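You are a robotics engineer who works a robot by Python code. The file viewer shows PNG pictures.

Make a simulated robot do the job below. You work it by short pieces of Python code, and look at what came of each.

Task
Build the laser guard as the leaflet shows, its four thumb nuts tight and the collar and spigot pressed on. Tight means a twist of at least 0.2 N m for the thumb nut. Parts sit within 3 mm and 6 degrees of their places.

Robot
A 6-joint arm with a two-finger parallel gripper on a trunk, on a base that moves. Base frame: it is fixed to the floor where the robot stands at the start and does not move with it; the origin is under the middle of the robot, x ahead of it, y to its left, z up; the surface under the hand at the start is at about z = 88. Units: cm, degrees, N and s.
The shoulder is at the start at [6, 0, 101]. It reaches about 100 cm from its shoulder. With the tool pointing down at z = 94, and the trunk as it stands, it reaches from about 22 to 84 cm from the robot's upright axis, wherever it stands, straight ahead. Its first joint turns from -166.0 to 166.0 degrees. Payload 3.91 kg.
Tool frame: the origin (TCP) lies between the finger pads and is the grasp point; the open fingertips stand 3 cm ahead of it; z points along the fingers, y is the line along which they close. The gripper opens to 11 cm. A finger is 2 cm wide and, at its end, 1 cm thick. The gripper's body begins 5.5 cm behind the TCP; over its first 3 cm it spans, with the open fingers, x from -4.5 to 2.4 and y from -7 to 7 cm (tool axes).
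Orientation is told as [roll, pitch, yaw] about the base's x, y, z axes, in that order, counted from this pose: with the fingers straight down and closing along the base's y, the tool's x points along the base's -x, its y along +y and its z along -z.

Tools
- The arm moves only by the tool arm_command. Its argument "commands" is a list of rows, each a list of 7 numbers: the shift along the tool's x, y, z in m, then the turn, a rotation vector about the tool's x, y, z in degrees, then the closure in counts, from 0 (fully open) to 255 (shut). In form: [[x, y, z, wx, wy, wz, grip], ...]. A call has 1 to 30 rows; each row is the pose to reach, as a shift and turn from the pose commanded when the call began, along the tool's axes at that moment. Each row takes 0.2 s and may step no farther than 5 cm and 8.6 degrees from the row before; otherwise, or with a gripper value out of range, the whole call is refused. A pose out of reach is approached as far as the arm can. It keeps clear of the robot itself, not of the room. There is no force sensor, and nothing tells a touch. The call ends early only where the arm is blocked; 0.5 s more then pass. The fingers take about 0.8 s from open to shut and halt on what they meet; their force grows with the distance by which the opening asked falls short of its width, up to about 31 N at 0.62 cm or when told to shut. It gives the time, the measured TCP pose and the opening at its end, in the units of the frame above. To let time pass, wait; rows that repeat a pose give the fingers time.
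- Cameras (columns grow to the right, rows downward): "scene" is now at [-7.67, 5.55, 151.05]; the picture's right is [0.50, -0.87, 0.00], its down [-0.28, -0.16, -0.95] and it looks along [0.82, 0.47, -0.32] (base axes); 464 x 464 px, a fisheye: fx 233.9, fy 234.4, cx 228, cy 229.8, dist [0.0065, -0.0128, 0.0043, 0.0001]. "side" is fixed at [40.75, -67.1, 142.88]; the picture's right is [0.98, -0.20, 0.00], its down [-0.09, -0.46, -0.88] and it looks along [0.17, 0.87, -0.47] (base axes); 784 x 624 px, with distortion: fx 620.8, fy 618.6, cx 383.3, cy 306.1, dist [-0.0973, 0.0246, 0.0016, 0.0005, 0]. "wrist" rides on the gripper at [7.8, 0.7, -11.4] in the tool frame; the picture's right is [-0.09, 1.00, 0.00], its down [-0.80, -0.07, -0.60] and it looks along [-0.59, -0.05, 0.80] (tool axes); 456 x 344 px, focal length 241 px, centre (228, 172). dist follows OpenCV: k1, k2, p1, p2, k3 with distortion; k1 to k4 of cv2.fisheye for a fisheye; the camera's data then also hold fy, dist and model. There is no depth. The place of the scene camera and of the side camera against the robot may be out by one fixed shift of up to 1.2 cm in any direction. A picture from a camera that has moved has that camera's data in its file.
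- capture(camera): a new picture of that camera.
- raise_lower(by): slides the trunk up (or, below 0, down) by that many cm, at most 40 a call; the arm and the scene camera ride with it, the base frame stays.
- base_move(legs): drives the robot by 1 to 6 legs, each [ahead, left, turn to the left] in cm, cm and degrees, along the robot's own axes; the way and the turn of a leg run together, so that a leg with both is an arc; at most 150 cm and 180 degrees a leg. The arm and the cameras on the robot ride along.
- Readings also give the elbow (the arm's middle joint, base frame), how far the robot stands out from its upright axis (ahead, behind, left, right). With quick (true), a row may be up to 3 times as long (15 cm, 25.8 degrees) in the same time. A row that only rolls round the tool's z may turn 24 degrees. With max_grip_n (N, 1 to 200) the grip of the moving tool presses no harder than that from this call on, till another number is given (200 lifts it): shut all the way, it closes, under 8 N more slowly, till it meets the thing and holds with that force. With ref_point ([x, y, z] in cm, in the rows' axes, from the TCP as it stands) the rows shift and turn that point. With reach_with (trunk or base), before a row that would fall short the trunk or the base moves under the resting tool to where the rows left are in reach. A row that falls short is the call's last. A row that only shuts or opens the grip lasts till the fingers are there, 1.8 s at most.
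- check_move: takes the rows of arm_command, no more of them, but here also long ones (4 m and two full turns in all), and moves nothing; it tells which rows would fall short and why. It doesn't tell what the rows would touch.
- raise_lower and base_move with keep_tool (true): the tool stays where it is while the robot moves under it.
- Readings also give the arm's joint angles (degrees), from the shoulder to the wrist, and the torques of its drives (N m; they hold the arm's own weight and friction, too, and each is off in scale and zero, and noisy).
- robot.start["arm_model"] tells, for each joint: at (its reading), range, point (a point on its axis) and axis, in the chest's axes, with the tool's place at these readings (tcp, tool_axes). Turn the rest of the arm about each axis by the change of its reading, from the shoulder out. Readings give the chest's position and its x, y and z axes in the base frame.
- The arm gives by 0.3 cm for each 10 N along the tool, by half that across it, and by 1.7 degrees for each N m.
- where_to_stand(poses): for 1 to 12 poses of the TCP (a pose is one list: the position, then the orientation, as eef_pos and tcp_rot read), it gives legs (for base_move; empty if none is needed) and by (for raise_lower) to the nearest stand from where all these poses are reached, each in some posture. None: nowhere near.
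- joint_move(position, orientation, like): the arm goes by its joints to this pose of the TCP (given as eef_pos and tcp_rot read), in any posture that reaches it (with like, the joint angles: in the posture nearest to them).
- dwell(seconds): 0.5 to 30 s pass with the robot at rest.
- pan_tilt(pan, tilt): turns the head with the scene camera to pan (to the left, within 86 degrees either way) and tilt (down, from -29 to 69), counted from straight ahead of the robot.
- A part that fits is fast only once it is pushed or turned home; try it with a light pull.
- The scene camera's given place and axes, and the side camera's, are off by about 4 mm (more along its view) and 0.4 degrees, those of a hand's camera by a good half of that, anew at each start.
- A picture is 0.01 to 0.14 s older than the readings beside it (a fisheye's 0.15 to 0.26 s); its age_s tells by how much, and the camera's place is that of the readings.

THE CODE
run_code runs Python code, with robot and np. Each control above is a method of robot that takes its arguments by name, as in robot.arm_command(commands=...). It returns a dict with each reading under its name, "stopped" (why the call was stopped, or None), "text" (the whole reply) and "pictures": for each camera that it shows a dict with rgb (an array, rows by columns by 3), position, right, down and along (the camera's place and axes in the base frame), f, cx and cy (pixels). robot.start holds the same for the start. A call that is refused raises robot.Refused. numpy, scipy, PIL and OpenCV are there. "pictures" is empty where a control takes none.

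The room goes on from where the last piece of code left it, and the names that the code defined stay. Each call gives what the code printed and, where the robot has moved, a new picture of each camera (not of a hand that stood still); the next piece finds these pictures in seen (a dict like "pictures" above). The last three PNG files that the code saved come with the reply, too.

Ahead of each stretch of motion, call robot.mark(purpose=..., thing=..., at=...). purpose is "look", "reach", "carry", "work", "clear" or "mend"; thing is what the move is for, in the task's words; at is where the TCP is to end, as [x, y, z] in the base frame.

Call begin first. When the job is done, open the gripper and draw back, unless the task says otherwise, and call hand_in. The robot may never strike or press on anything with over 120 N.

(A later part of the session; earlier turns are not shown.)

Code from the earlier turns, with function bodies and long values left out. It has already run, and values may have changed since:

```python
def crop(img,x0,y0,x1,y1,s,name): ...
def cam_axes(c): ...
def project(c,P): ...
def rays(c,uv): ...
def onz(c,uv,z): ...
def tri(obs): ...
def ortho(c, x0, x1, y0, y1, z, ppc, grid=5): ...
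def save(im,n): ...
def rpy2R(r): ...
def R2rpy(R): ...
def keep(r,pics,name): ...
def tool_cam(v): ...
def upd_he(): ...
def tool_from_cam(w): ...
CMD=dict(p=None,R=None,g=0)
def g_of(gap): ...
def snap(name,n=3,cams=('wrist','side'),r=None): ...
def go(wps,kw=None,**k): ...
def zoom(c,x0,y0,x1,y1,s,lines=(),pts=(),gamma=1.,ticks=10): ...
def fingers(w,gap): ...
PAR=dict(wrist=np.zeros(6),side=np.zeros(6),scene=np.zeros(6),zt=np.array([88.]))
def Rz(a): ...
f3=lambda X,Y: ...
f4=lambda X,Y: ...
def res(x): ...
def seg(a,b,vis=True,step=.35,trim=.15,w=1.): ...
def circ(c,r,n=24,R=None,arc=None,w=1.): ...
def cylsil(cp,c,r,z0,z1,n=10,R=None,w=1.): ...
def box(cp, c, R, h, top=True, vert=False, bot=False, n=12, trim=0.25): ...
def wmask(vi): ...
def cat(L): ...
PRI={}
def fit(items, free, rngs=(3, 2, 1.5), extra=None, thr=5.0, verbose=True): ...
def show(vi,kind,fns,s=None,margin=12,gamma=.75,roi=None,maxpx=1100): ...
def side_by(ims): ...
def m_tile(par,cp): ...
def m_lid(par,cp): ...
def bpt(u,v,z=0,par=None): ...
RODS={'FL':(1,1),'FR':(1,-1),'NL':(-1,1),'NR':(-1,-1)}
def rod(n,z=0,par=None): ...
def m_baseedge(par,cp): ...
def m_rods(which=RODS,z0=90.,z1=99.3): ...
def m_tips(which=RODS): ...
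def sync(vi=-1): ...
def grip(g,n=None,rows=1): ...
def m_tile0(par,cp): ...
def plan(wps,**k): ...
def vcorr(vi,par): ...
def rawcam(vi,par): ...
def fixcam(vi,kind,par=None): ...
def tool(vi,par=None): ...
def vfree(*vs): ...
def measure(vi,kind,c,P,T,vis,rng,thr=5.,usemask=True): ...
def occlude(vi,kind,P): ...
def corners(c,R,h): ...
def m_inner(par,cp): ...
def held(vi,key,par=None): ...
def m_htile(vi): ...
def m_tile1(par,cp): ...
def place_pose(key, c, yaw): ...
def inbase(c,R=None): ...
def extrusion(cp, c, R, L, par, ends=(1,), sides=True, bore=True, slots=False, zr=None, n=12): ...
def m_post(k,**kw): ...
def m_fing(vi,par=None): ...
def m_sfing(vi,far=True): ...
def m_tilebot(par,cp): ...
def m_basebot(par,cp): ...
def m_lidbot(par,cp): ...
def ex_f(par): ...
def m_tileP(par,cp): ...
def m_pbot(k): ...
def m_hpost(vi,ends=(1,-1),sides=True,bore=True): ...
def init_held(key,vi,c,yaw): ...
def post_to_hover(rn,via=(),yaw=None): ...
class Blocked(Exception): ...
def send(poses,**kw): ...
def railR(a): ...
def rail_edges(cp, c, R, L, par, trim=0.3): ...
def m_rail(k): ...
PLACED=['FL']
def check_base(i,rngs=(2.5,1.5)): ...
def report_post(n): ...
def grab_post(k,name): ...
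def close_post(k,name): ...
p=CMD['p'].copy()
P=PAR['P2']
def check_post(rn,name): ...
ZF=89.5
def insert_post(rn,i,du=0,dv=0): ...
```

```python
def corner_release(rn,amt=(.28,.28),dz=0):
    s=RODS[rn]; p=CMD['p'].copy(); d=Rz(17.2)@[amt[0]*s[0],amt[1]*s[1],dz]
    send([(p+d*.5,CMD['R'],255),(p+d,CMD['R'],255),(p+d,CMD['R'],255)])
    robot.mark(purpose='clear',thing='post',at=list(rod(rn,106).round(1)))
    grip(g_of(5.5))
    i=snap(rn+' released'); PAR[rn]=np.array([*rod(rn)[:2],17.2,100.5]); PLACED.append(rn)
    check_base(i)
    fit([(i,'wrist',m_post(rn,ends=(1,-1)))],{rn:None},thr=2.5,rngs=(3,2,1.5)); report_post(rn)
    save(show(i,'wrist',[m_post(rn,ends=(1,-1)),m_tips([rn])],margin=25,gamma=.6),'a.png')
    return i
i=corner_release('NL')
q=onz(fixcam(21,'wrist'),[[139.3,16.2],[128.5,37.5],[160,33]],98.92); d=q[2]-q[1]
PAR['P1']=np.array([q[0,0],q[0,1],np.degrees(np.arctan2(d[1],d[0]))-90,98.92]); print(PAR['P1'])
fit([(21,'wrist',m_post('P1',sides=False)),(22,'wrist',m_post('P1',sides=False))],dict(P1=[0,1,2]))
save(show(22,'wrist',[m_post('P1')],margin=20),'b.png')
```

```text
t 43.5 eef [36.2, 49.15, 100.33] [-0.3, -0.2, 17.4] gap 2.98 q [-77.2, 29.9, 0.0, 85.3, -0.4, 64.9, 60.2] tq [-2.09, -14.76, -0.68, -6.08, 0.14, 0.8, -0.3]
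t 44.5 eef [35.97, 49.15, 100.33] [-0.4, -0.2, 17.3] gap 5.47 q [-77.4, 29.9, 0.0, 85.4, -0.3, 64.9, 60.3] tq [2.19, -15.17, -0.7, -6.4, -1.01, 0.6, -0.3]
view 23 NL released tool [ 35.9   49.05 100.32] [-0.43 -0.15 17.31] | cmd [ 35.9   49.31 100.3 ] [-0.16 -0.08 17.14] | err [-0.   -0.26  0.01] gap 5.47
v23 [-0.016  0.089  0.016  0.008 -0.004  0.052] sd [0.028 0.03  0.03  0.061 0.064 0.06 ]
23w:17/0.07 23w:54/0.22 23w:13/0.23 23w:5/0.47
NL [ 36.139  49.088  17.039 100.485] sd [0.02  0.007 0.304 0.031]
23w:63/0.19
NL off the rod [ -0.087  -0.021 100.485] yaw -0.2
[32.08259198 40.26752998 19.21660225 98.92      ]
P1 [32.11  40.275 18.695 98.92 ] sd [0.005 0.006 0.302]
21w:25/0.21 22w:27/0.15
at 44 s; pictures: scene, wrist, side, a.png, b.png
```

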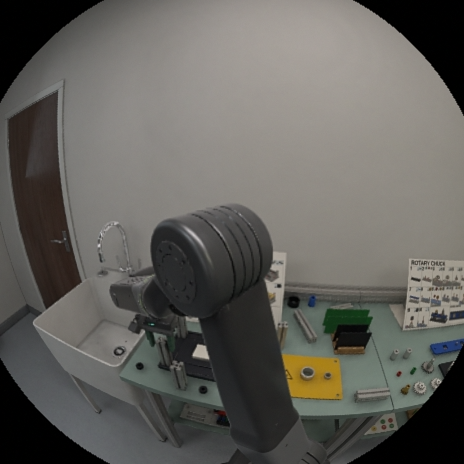

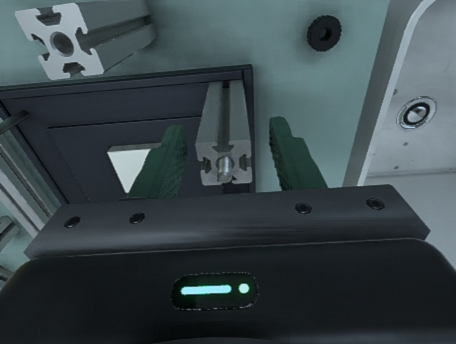

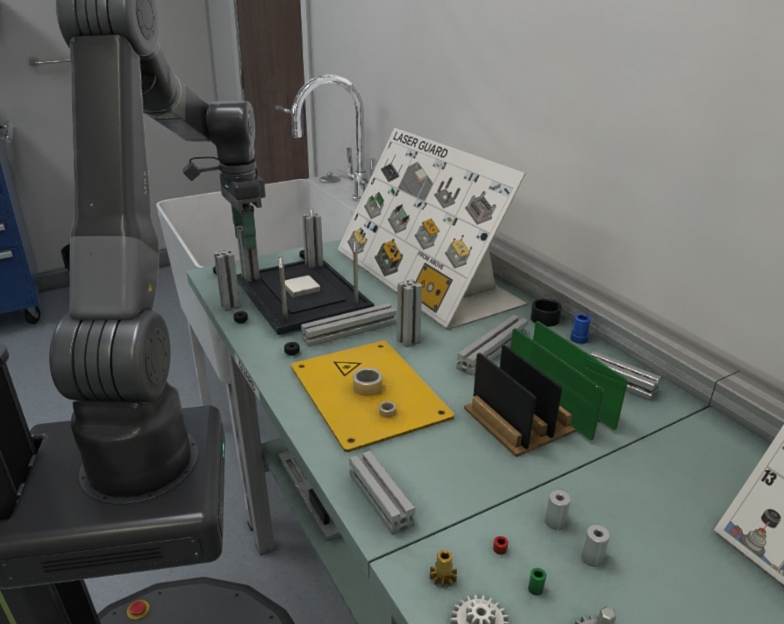

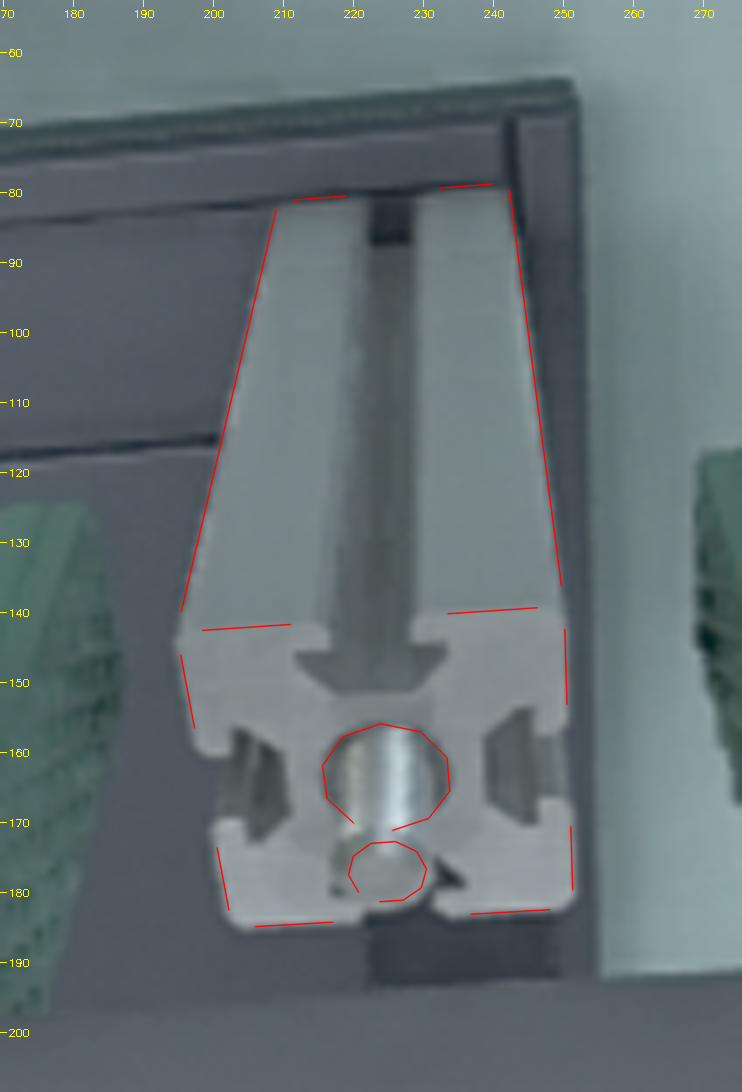

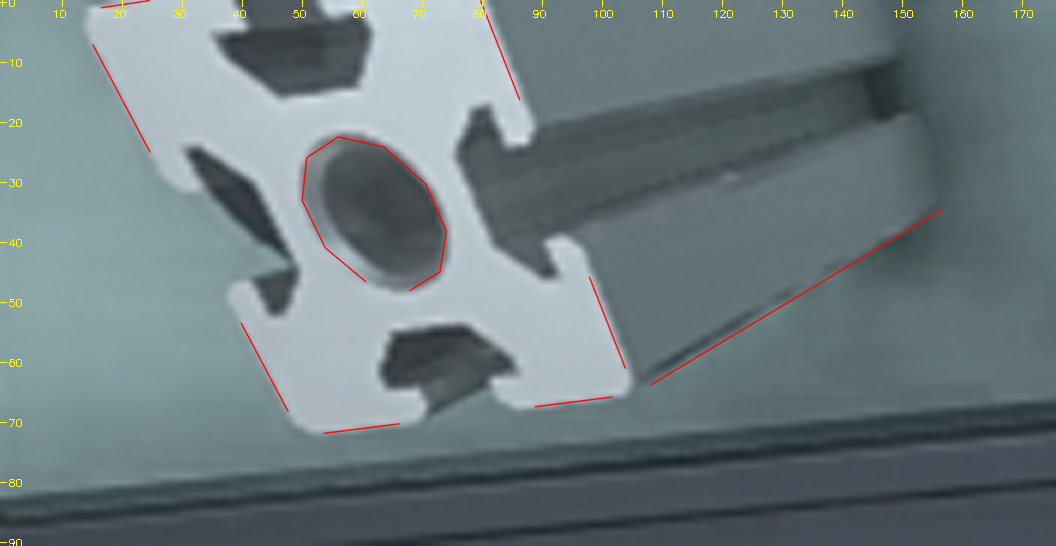

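```python
sync(23); p=CMD['p'].copy(); P=PAR['P1']
robot.mark(purpose='reach',thing='post',at=[P[0],P[1],99.0])
go([(p+[0,0,6.2],None,None,12),([P[0],P[1],106.2],P[2],g_of(6)),([P[0],P[1],99.1],P[2],None,9)],blend=[1.5,2.5])
i,q=grab_post('P1','P1')
assert np.abs(q[:2]).max()<.3
close_post('P1','P1')
post_to_hover('NR',via=[([33.8,38.3,111],18,None)])
i=check_post('NR','P1 over rod')
```

```text
t 46.8 eef [32.24, 40.42, 99.35] [-0.2, 0.1, 18.4] gap 5.98 q [-79.8, 20.0, 0.0, 101.8, 0.2, 58.3, 61.3] tq [1.76, -10.49, -0.79, -5.68, -0.93, 0.57, -0.29]
view 24 P1 around tool [32.06 40.45 99.39] [-0.07  0.26 18.49] | cmd [32.11 40.27 99.1 ] [ 0.    0.   18.69] | err [-0.05  0.18  0.29] gap 5.98
P1 [32.001 40.309 17.775 98.92 ] sd [0.009 0.009 0.487]
24w:34/0.33
post in the tool [ 0.1  -0.12  0.47] yaw -0.7113542154731434
t 48.0 eef [32.08, 40.31, 99.29] [0.2, -0.1, 18.5] gap 2.98 q [-79.7, 19.8, 0.0, 102.1, 0.2, 57.8, 61.2] tq [1.43, -10.83, -0.73, -5.89, -1.1, 0.56, -0.28]
view 25 P1 gripped tool [32.22 40.38 99.3 ] [ 0.27 -0.01 18.51] | cmd [32.11 40.27 99.1 ] [ 0.    0.   18.69] | err [0.11 0.1  0.2 ] gap 2.98
h_post [ 0.124 -0.007  0.315  0.206 -0.043 -0.081] sd [0.031 0.01  0.046 0.115 0.14  0.326]
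25w:43/0.13
t 50.4 eef [42.38, 30.2, 113.42] [0.0, 0.1, 17.1] gap 2.98 q [-58.9, 5.8, 0.0, 92.7, 0.1, 81.5, 41.9] tq [2.33, -6.23, -0.84, -8.74, -1.19, 0.56, -0.28]
view 26 P1 over rod tool [ 42.34  30.08 113.48] [ 0.05  0.12 17.  ] | cmd [ 42.28  30.01 113.53] [ 0.21  0.04 17.16] | err [ 0.06  0.07 -0.05] gap 2.98
h_post [ 0.111 -0.011  0.338  0.176  0.033 -0.127] sd [0.031 0.012 0.045 0.119 0.14  0.326]
26w:44/0.12
v26 [ 0.036  0.089 -0.033  0.097 -0.026 -0.011] sd [0.038 0.034 0.034 0.054 0.058 0.055]
26w:24/0.10 26w:97/0.26 26w:47/0.13 26w:13/0.21
bottom - rod tip (u,v,z) [0.143 0.124 0.503] angles [-0.04  0.1  -0.12] top z 113.12
at 50 s; pictures: scene, wrist, side, c.png, a.png, b.png
```

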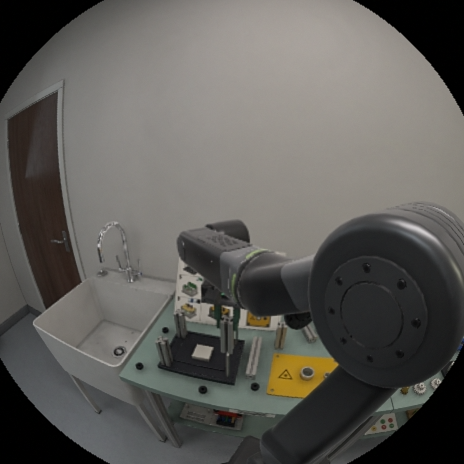

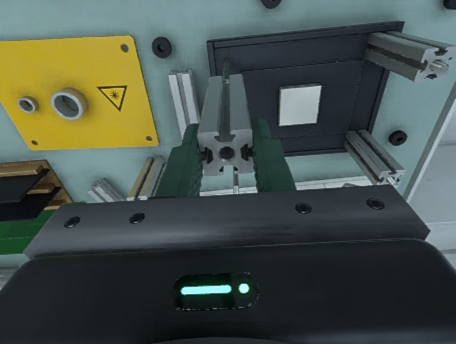

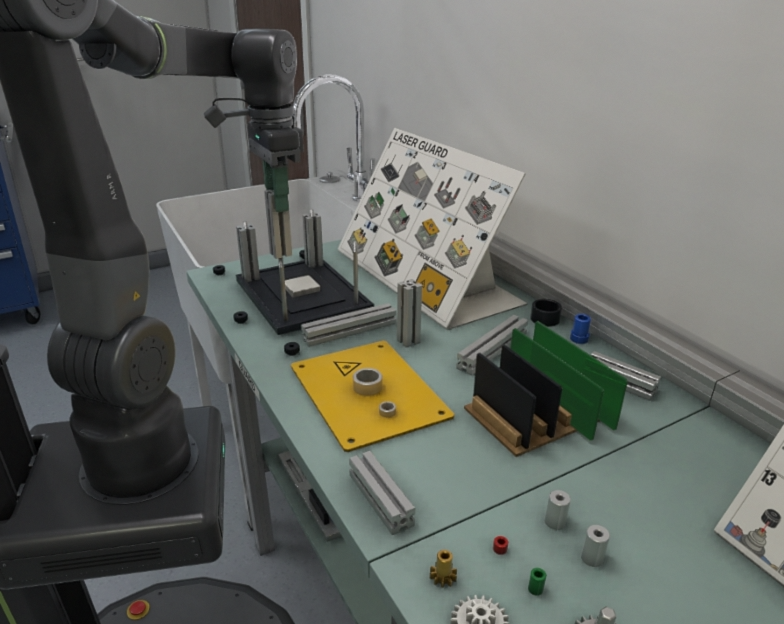

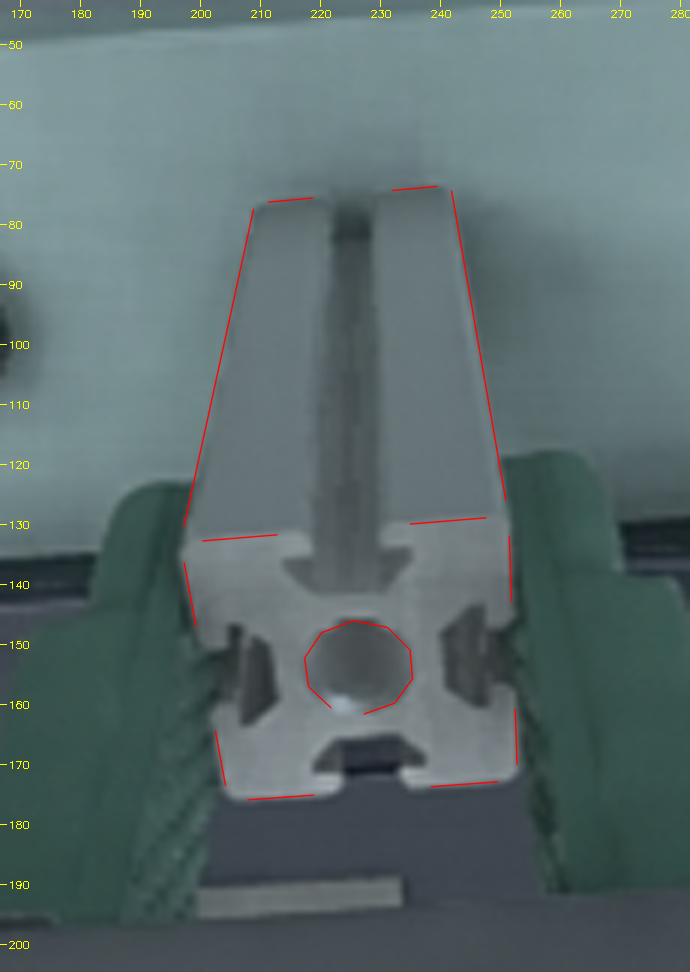

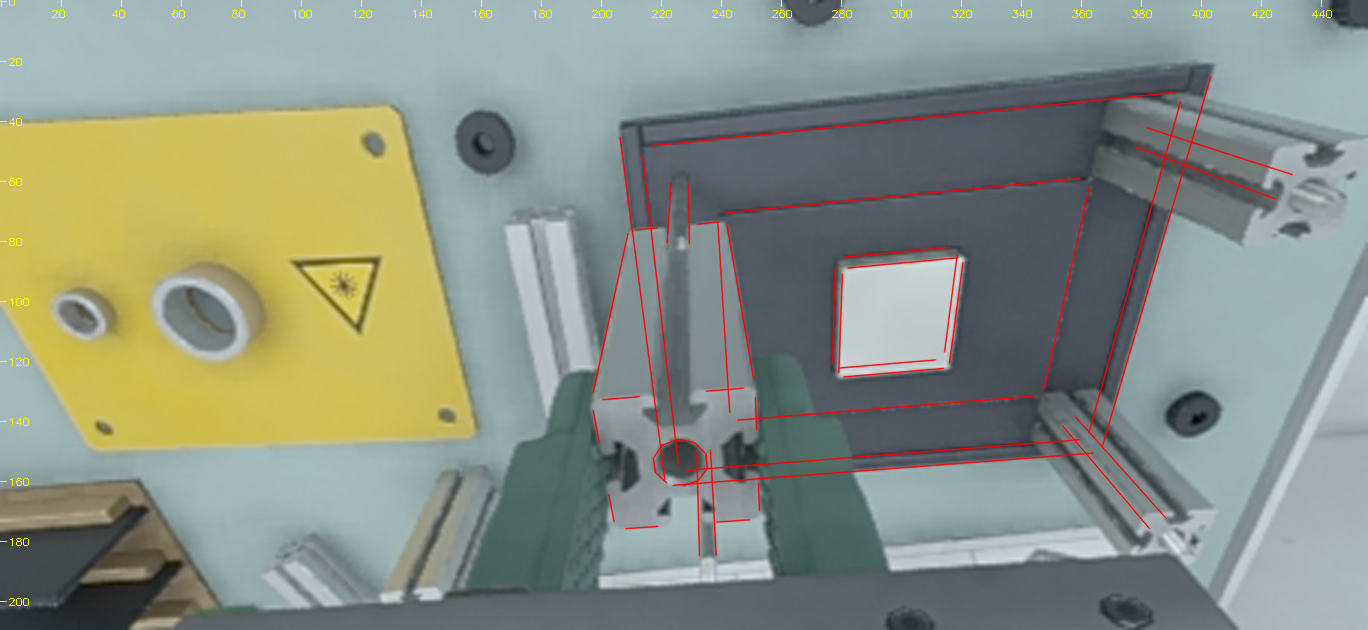

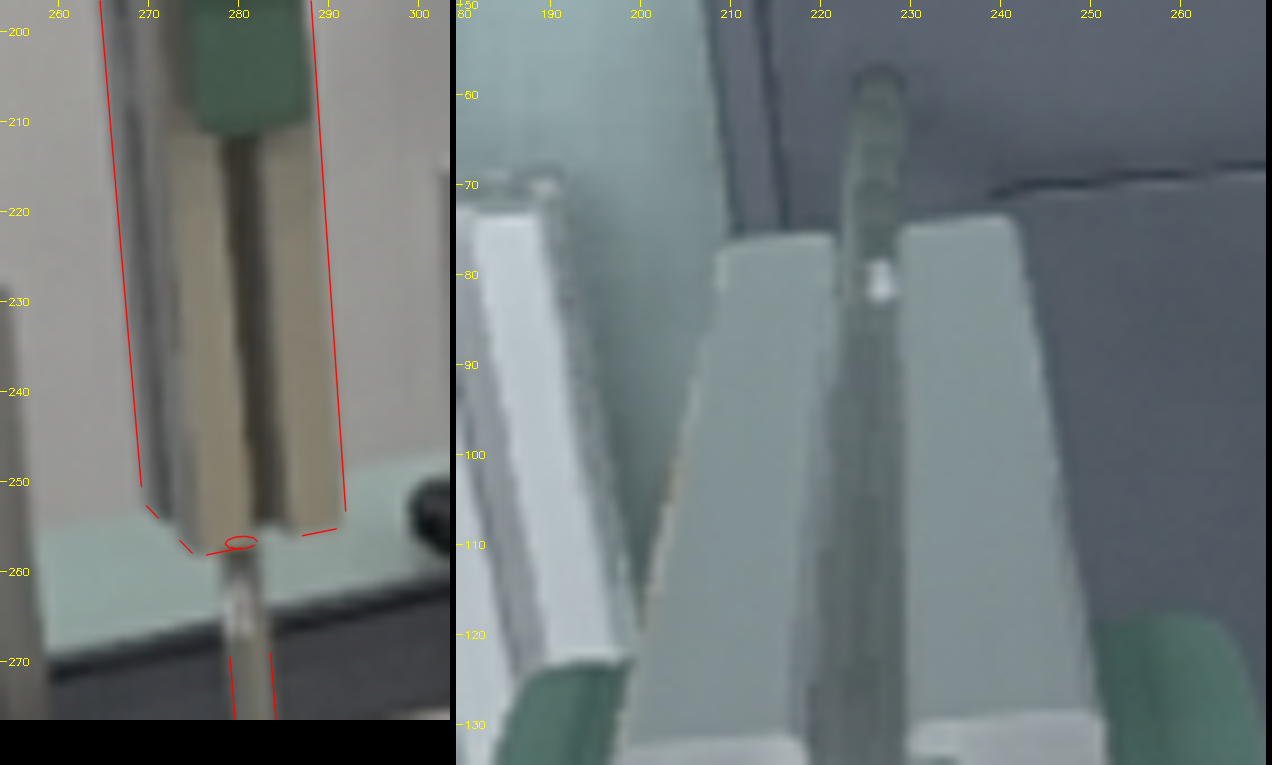

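```python
insert_post('NR',26,du=-.02,dv=.02)
i=check_post('NR','P1 down')
```

```text
t 53.1 eef [42.23, 29.98, 100.78] [0.3, 0.1, 17.1] gap 2.98 q [-58.8, 13.9, 0.0, 106.6, 0.3, 59.3, 41.7] tq [2.46, -8.02, -0.87, -6.07, -1.15, 0.79, -0.33]
view 27 P1 down tool [ 42.19  30.07 100.76] [ 0.17  0.05 17.09] | cmd [ 42.25  30.05 100.72] [ 0.18 -0.03 17.11] | err [-0.06  0.01  0.04] gap 2.98
h_post [ 0.134  0.004  0.324  0.216 -0.282 -0.114] sd [0.028 0.011 0.046 0.115 0.125 0.324]
27w:43/0.18
v27 [ 0.038  0.021 -0.038  0.008 -0.012 -0.057] sd [0.03  0.023 0.03  0.056 0.067 0.06 ]
27w:14/0.20 27w:65/0.27 27w:38/0.30 27w:21/0.96
bottom - rod tip (u,v,z) [  0.016   0.081 -12.214] angles [-0.04 -0.25 -0.09] top z 100.4
at 53 s; pictures: scene, wrist, side, a.png, b.png
```

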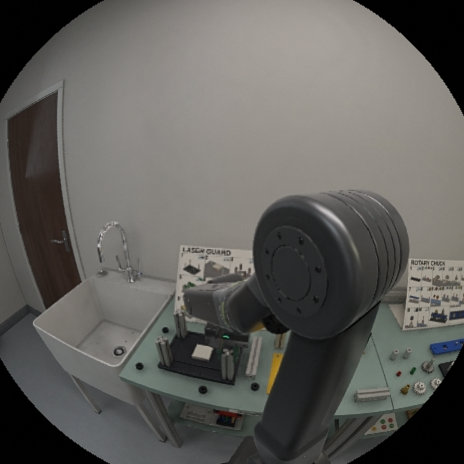

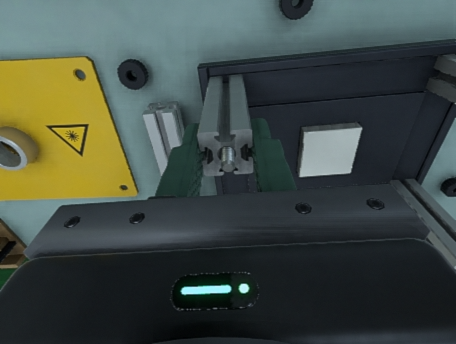

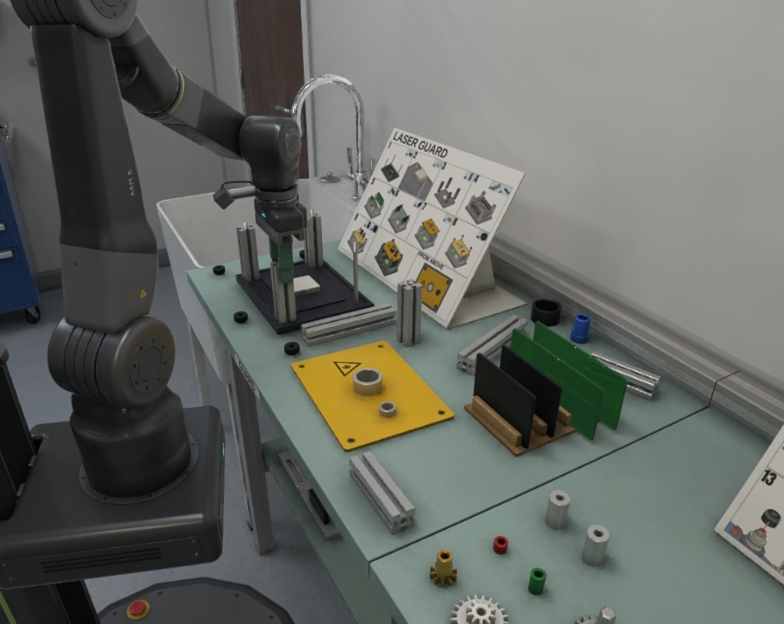

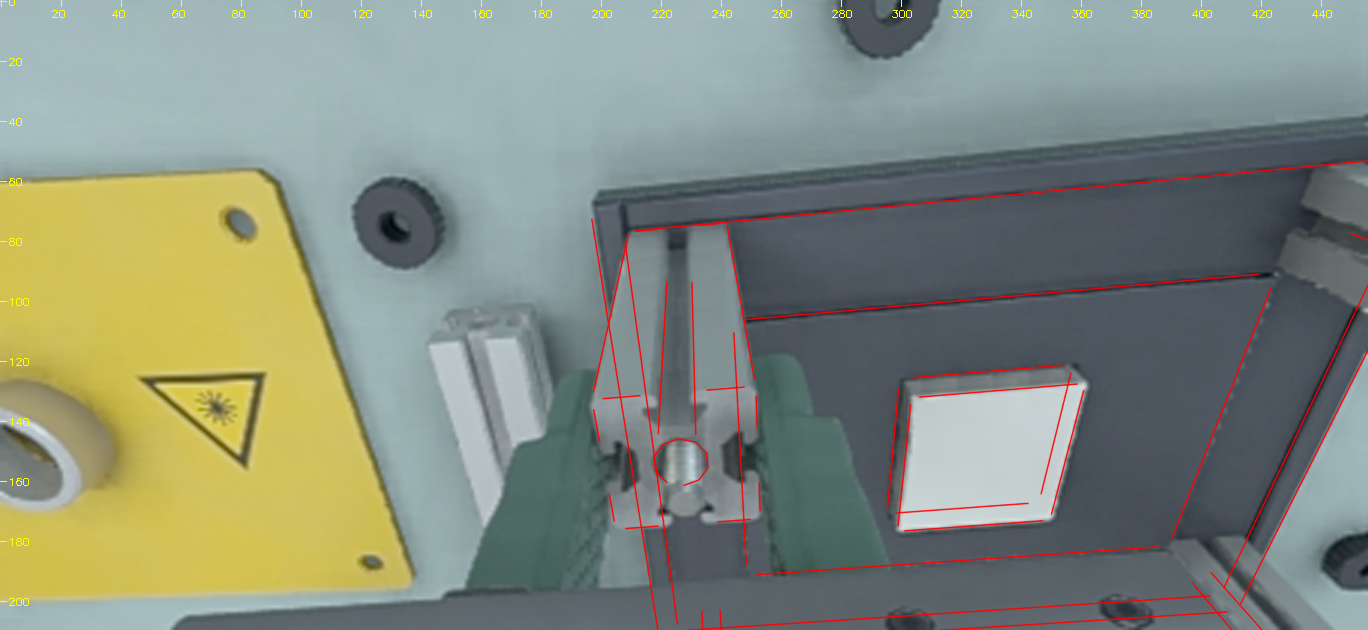

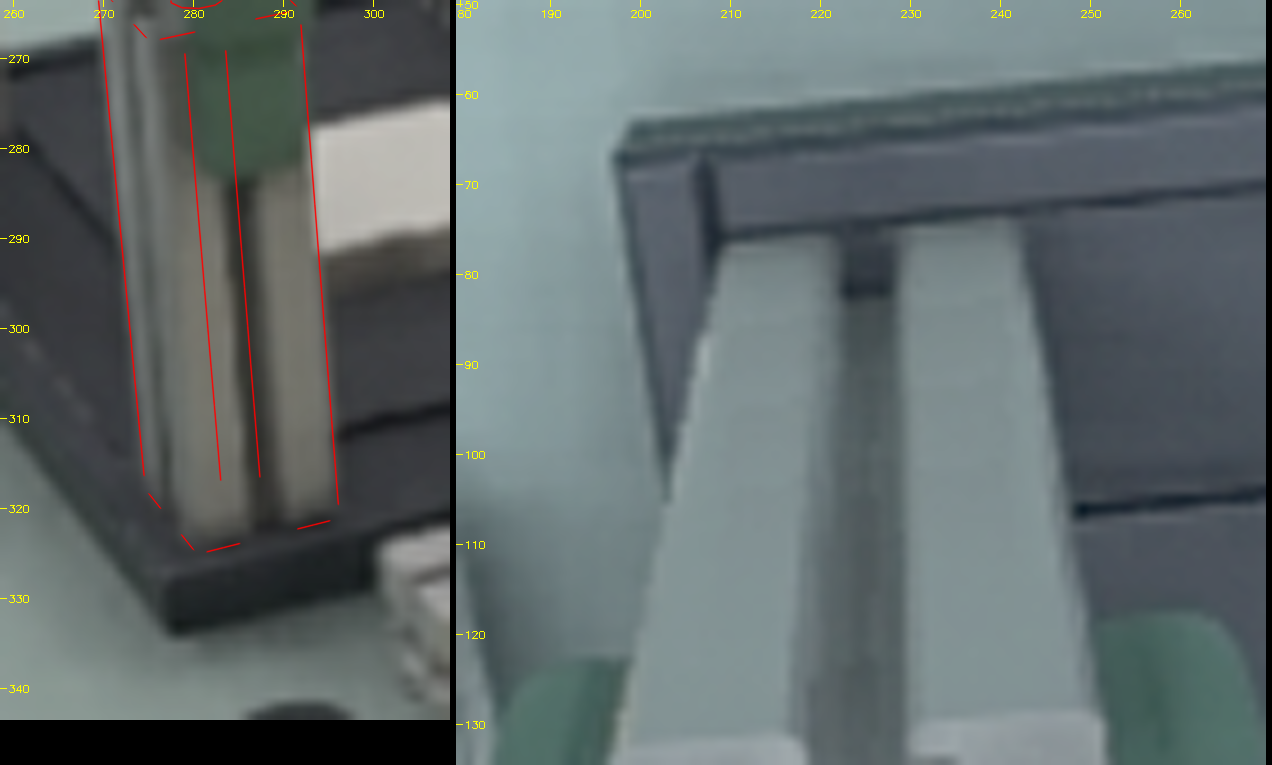

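```python
i=corner_release('NR',amt=(.15,.2))
q=onz(fixcam(2,'wrist'),[f3(731,334),f3(722,385),f3(785,343)],98.92); d=q[2]-q[1]
PAR['P4']=np.array([q[0,0],q[0,1],np.degrees(np.arctan2(d[1],d[0]))-90,98.92]); print(PAR['P4'])
fit([(2,'wrist',m_post('P4',sides=False)),(0,'wrist',m_post('P4',sides=False)),(2,'side',m_post('P4',bore=False))],dict(P4=[0,1,2]))
save(side_by([show(2,'wrist',[m_post('P4')],margin=10,s=8),show(i,'side',[m_post('P4')],margin=10,s=8)]),'b.png')
```

```text
t 53.8 eef [42.19, 29.96, 100.79] [0.3, 0.0, 17.1] gap 2.98 q [-58.8, 13.8, 0.0, 106.8, 0.3, 59.2, 41.7] tq [3.06, -7.82, -0.65, -4.65, -1.56, 1.24, -0.29]
t 54.6 eef [42.14, 29.74, 100.8] [0.3, 0.0, 17.1] gap 5.48 q [-58.8, 13.6, 0.0, 107.0, 0.2, 59.1, 41.7] tq [1.63, -7.11, -0.76, -6.05, -1.0, 0.64, -0.25]
view 28 NR released tool [ 42.1   29.68 100.8 ] [ 0.22 -0.05 16.91] | cmd [ 42.17  29.82 100.72] [ 0.18 -0.03 17.11] | err [-0.07 -0.14  0.08] gap 5.48
v28 [ 0.016  0.047 -0.049  0.032  0.013  0.052] sd [0.031 0.027 0.031 0.057 0.068 0.061]
28w:14/0.10 28w:57/0.29 28w:24/0.17 28w:0/0.00
NR [ 42.089  29.996  17.041 100.46 ] sd [0.018 0.008 0.318 0.031]
28w:64/0.25
NR off the rod [ -0.062   0.045 100.46 ] yaw -0.2
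[62.39767858 20.98351118 23.73068276 98.92      ]
P4 [62.449 20.971 21.221 98.92 ] sd [0.01  0.012 0.536]
2w:34/0.25 0w:28/0.45 2s:43/0.20
at 55 s; pictures: scene, wrist, side, a.png, b.png
```

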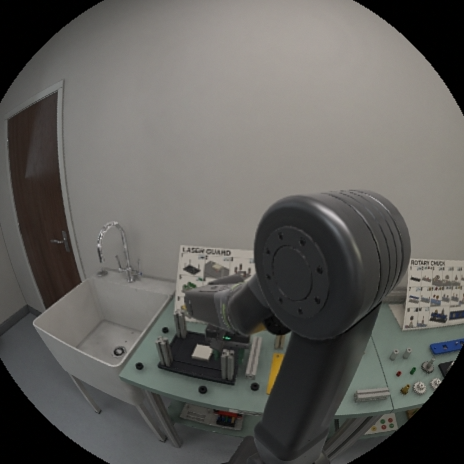

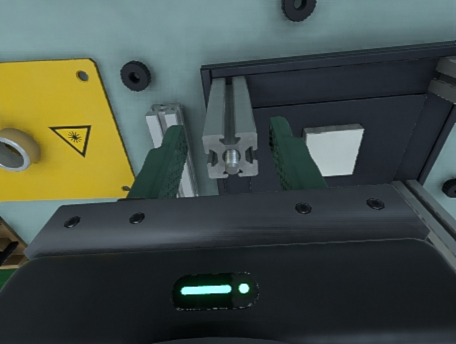

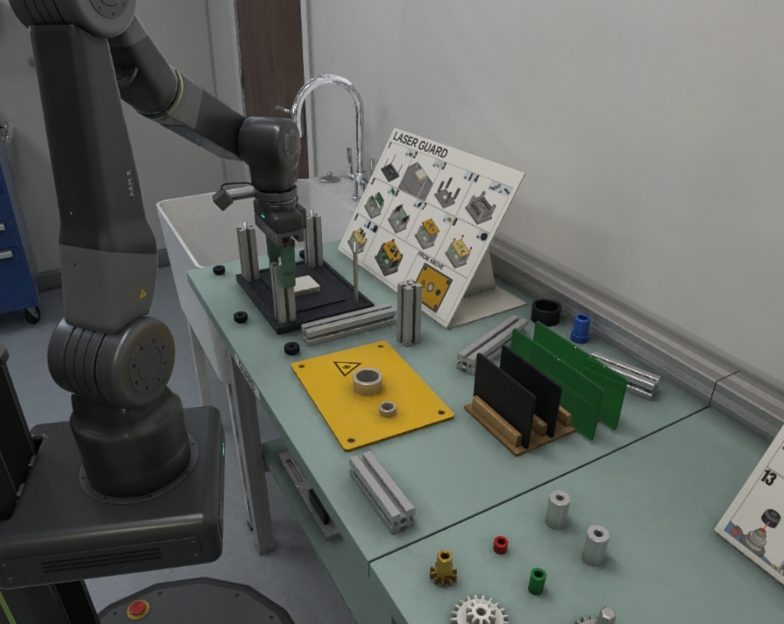

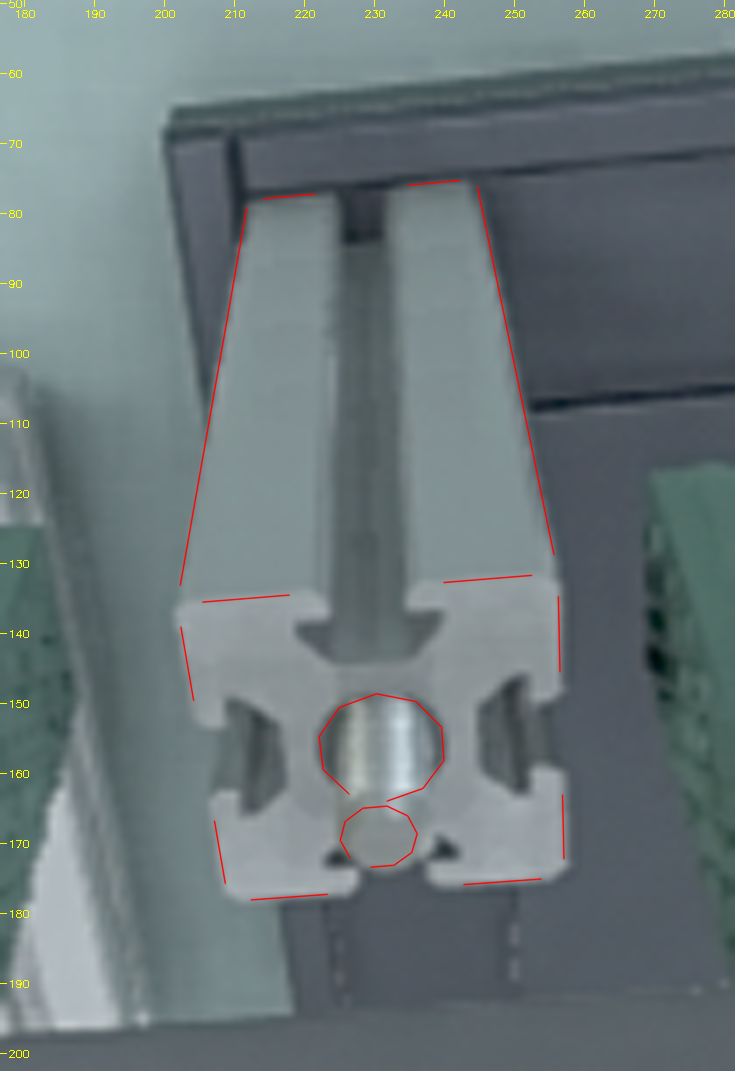

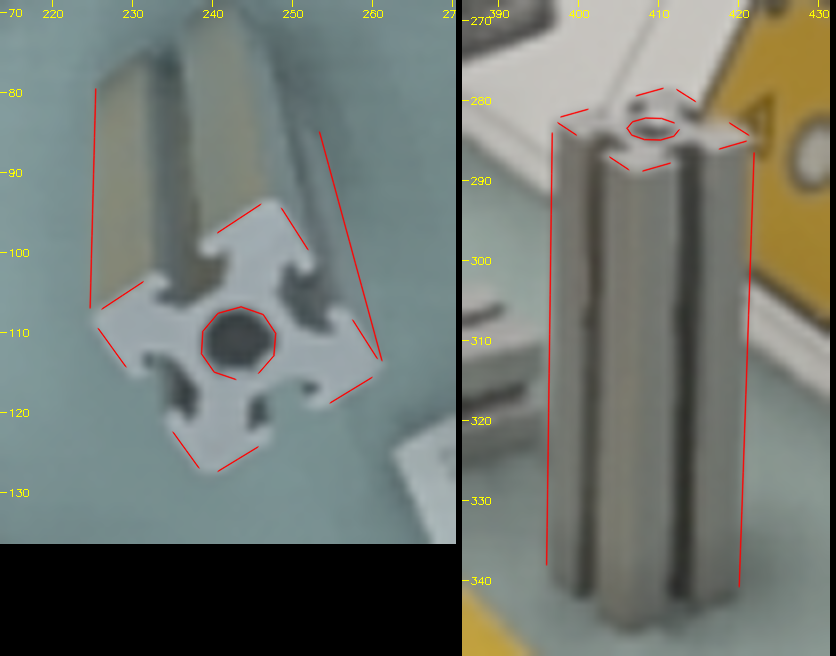

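```python
sync(28); p=CMD['p'].copy(); P=PAR['P4']
robot.mark(purpose='reach',thing='post',at=[P[0],P[1],99.0])
go([(p+[0,0,6.2],None,None,12),([P[0],P[1],106.2],P[2],g_of(6)),([P[0],P[1],99.0],P[2],None,9)],blend=[1.5,2.5])
i,q=grab_post('P4','P4')
assert np.abs(q[:2]).max()<.35
close_post('P4','P4')
post_to_hover('FR',via=[([61,23.5,111],20,None)])
i=check_post('FR','P4 over rod')
```

```text
t 57.8 eef [62.5, 20.86, 98.88] [0.1, 0.0, 21.3] gap 5.97 q [-29.1, 29.2, 0.0, 89.1, 0.1, 61.6, 8.0] tq [1.69, -14.87, -0.93, -5.8, -0.97, 0.62, -0.3]
view 29 P4 around tool [62.5  20.91 98.87] [ 0.1  -0.09 21.2 ] | cmd [62.45 20.97 99.  ] [ 0.    0.   21.22] | err [ 0.05 -0.06 -0.13] gap 5.97
P4 [62.377 20.977 21.416 98.92 ] sd [0.007 0.007 0.337]
29w:33/0.14
post in the tool [ 0.09  0.1  -0.05] yaw 0.21336835777534446
t 58.5 eef [62.56, 20.94, 98.93] [0.0, 0.0, 21.3] gap 2.97 q [-29.2, 29.2, 0.0, 89.0, 0.0, 61.8, 8.0] tq [1.87, -13.66, -0.82, -5.1, -0.98, 0.64, -0.23]
view 30 P4 gripped tool [62.49 21.03 98.97] [ 0.1   0.   21.22] | cmd [62.45 20.97 99.  ] [ 0.    0.   21.22] | err [ 0.04  0.06 -0.03] gap 2.97
h_post [ 0.049 -0.014  0.037 -0.266  0.149 -0.048] sd [0.033 0.012 0.047 0.122 0.142 0.323]
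30w:42/0.17
t 61.0 eef [55.55, 34.07, 113.31] [-0.2, -0.2, 17.4] gap 2.97 q [-47.6, 21.7, 0.0, 74.7, -0.3, 83.4, 30.3] tq [2.62, -13.38, -1.05, -8.5, -1.22, 0.52, -0.32]
view 31 P4 over rod tool [ 55.44  34.15 113.4 ] [-0.22 -0.39 17.47] | cmd [ 55.56  34.14 113.25] [-0.27 -0.15 17.19] | err [-0.13  0.01  0.15] gap 2.97
h_post [ 0.019 -0.005  0.061 -0.252  0.262 -0.117] sd [0.044 0.014 0.059 0.156 0.176 0.336]
31w:42/0.34
v31 [-0.023  0.025 -0.099  0.013  0.036  0.006] sd [0.039 0.037 0.032 0.058 0.061 0.061]
31w:31/0.12 31w:60/0.15 31w:19/0.13 31w:0/0.00
bottom - rod tip (u,v,z) [-0.091  0.103  0.623] angles [ 0.06 -0.1   0.36] top z 113.24
at 61 s; pictures: scene, wrist, side, c.png, a.png, b.png
```

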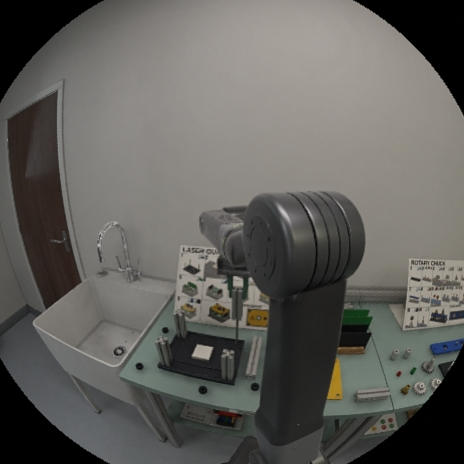

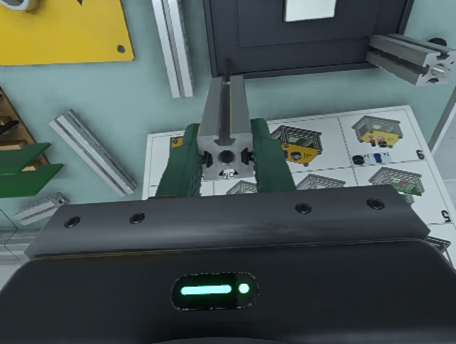

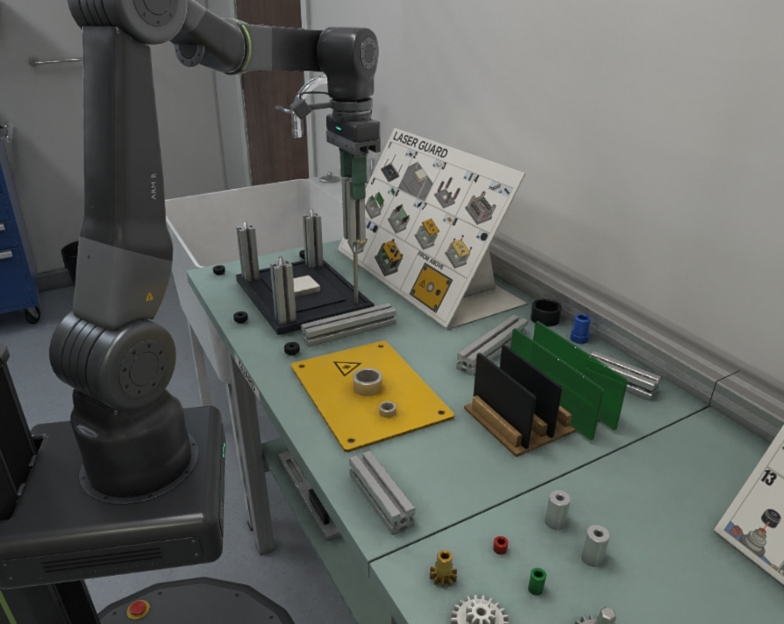

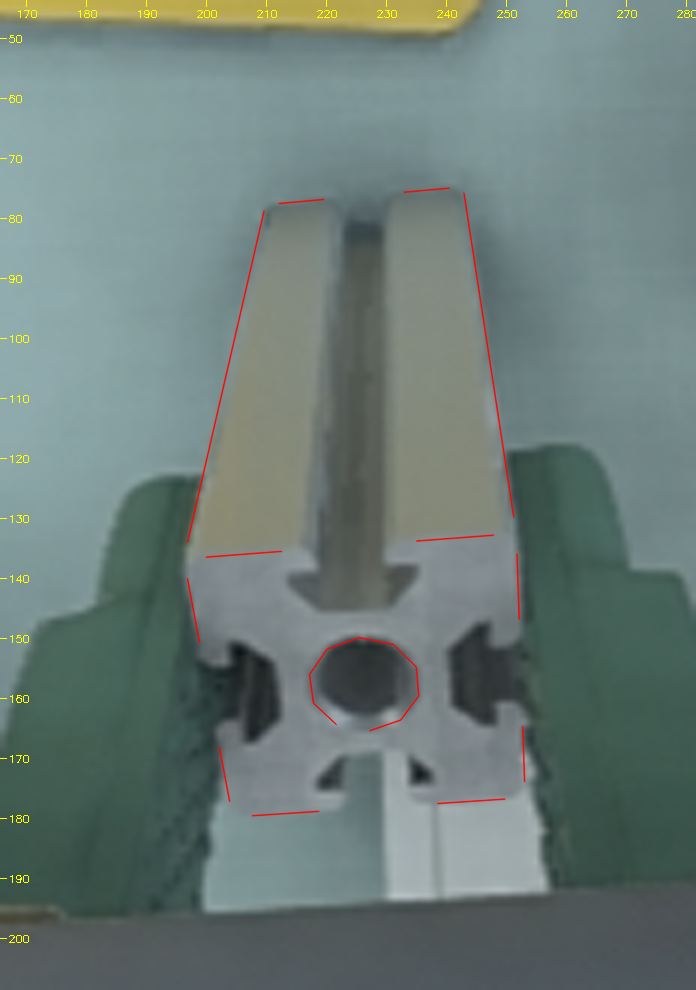

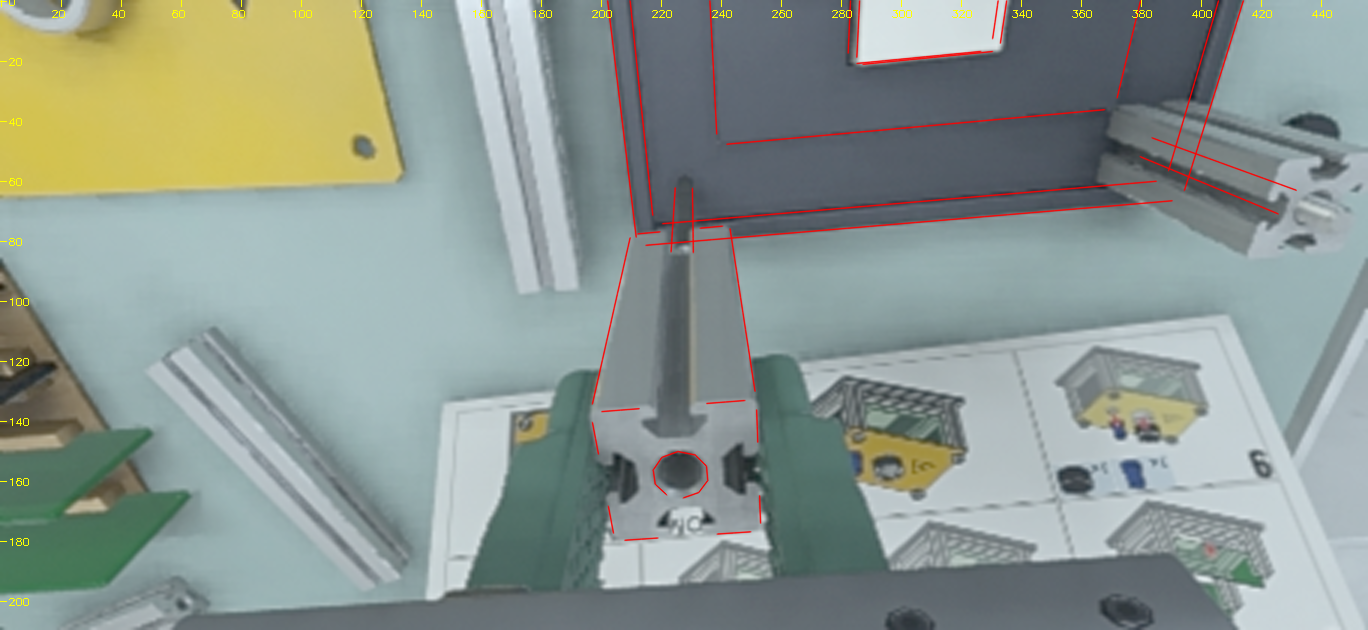

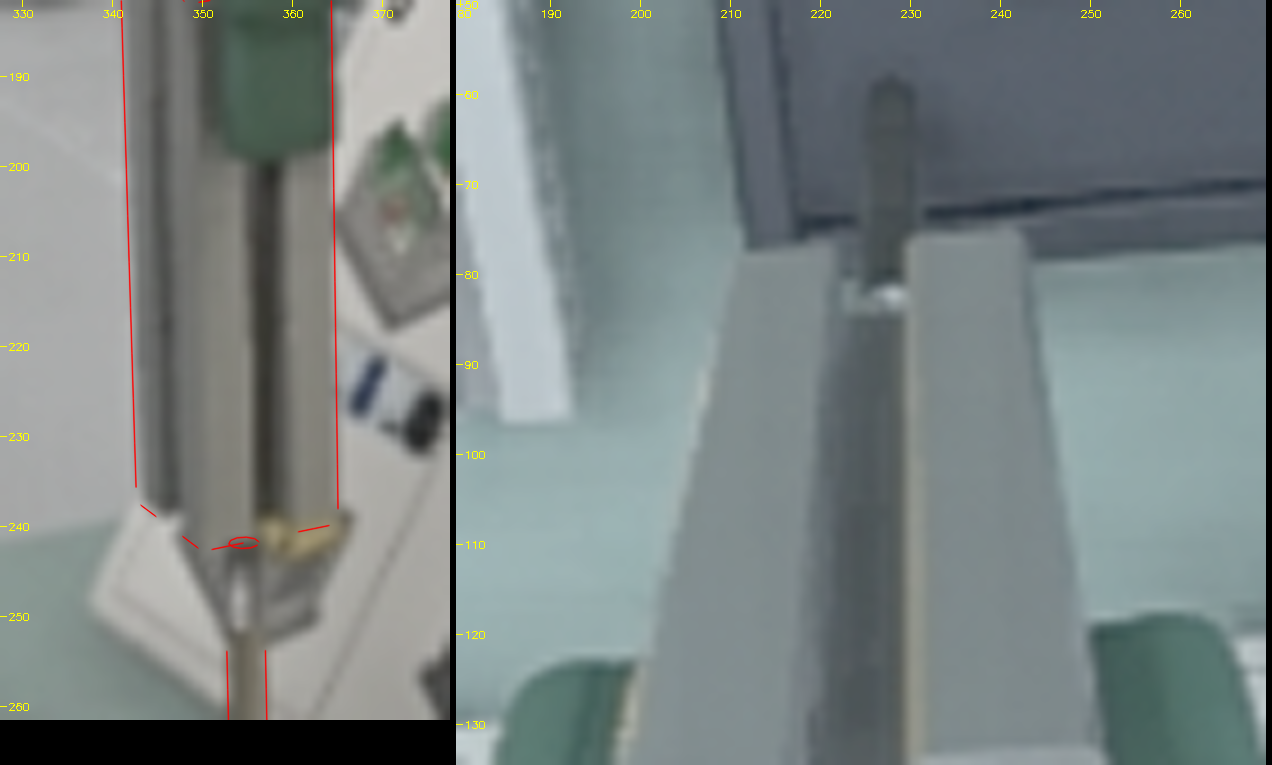

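```python
insert_post('FR',31,du=-.04,dv=.03)
i=check_post('FR','P4 down')
```

```text
t 63.6 eef [55.61, 34.15, 100.41] [-0.2, 0.0, 17.0] gap 2.97 q [-47.3, 28.9, 0.0, 86.6, -0.1, 64.5, 30.5] tq [2.91, -14.13, -0.75, -6.64, -1.38, -0.17, -0.2]
view 32 P4 down tool [ 55.6   34.2  100.47] [-0.21  0.04 16.9 ] | cmd [ 55.47  34.16 100.44] [-0.25 -0.26 17.12] | err [0.14 0.04 0.03] gap 2.97
h_post [ 0.083  0.006  0.001 -0.055  0.12  -0.015] sd [0.027 0.01  0.039 0.111 0.124 0.307]
32w:45/0.12
v32 [ 0.004 -0.011 -0.033 -0.029 -0.06   0.046] sd [0.028 0.025 0.024 0.062 0.067 0.056]
32w:25/0.11 32w:51/0.23 32w:20/0.16 32w:11/0.53
bottom - rod tip (u,v,z) [  0.008   0.01  -12.168] angles [-0.2   0.11 -0.27] top z 100.44
at 64 s; pictures: scene, wrist, side, a.png, b.png
```

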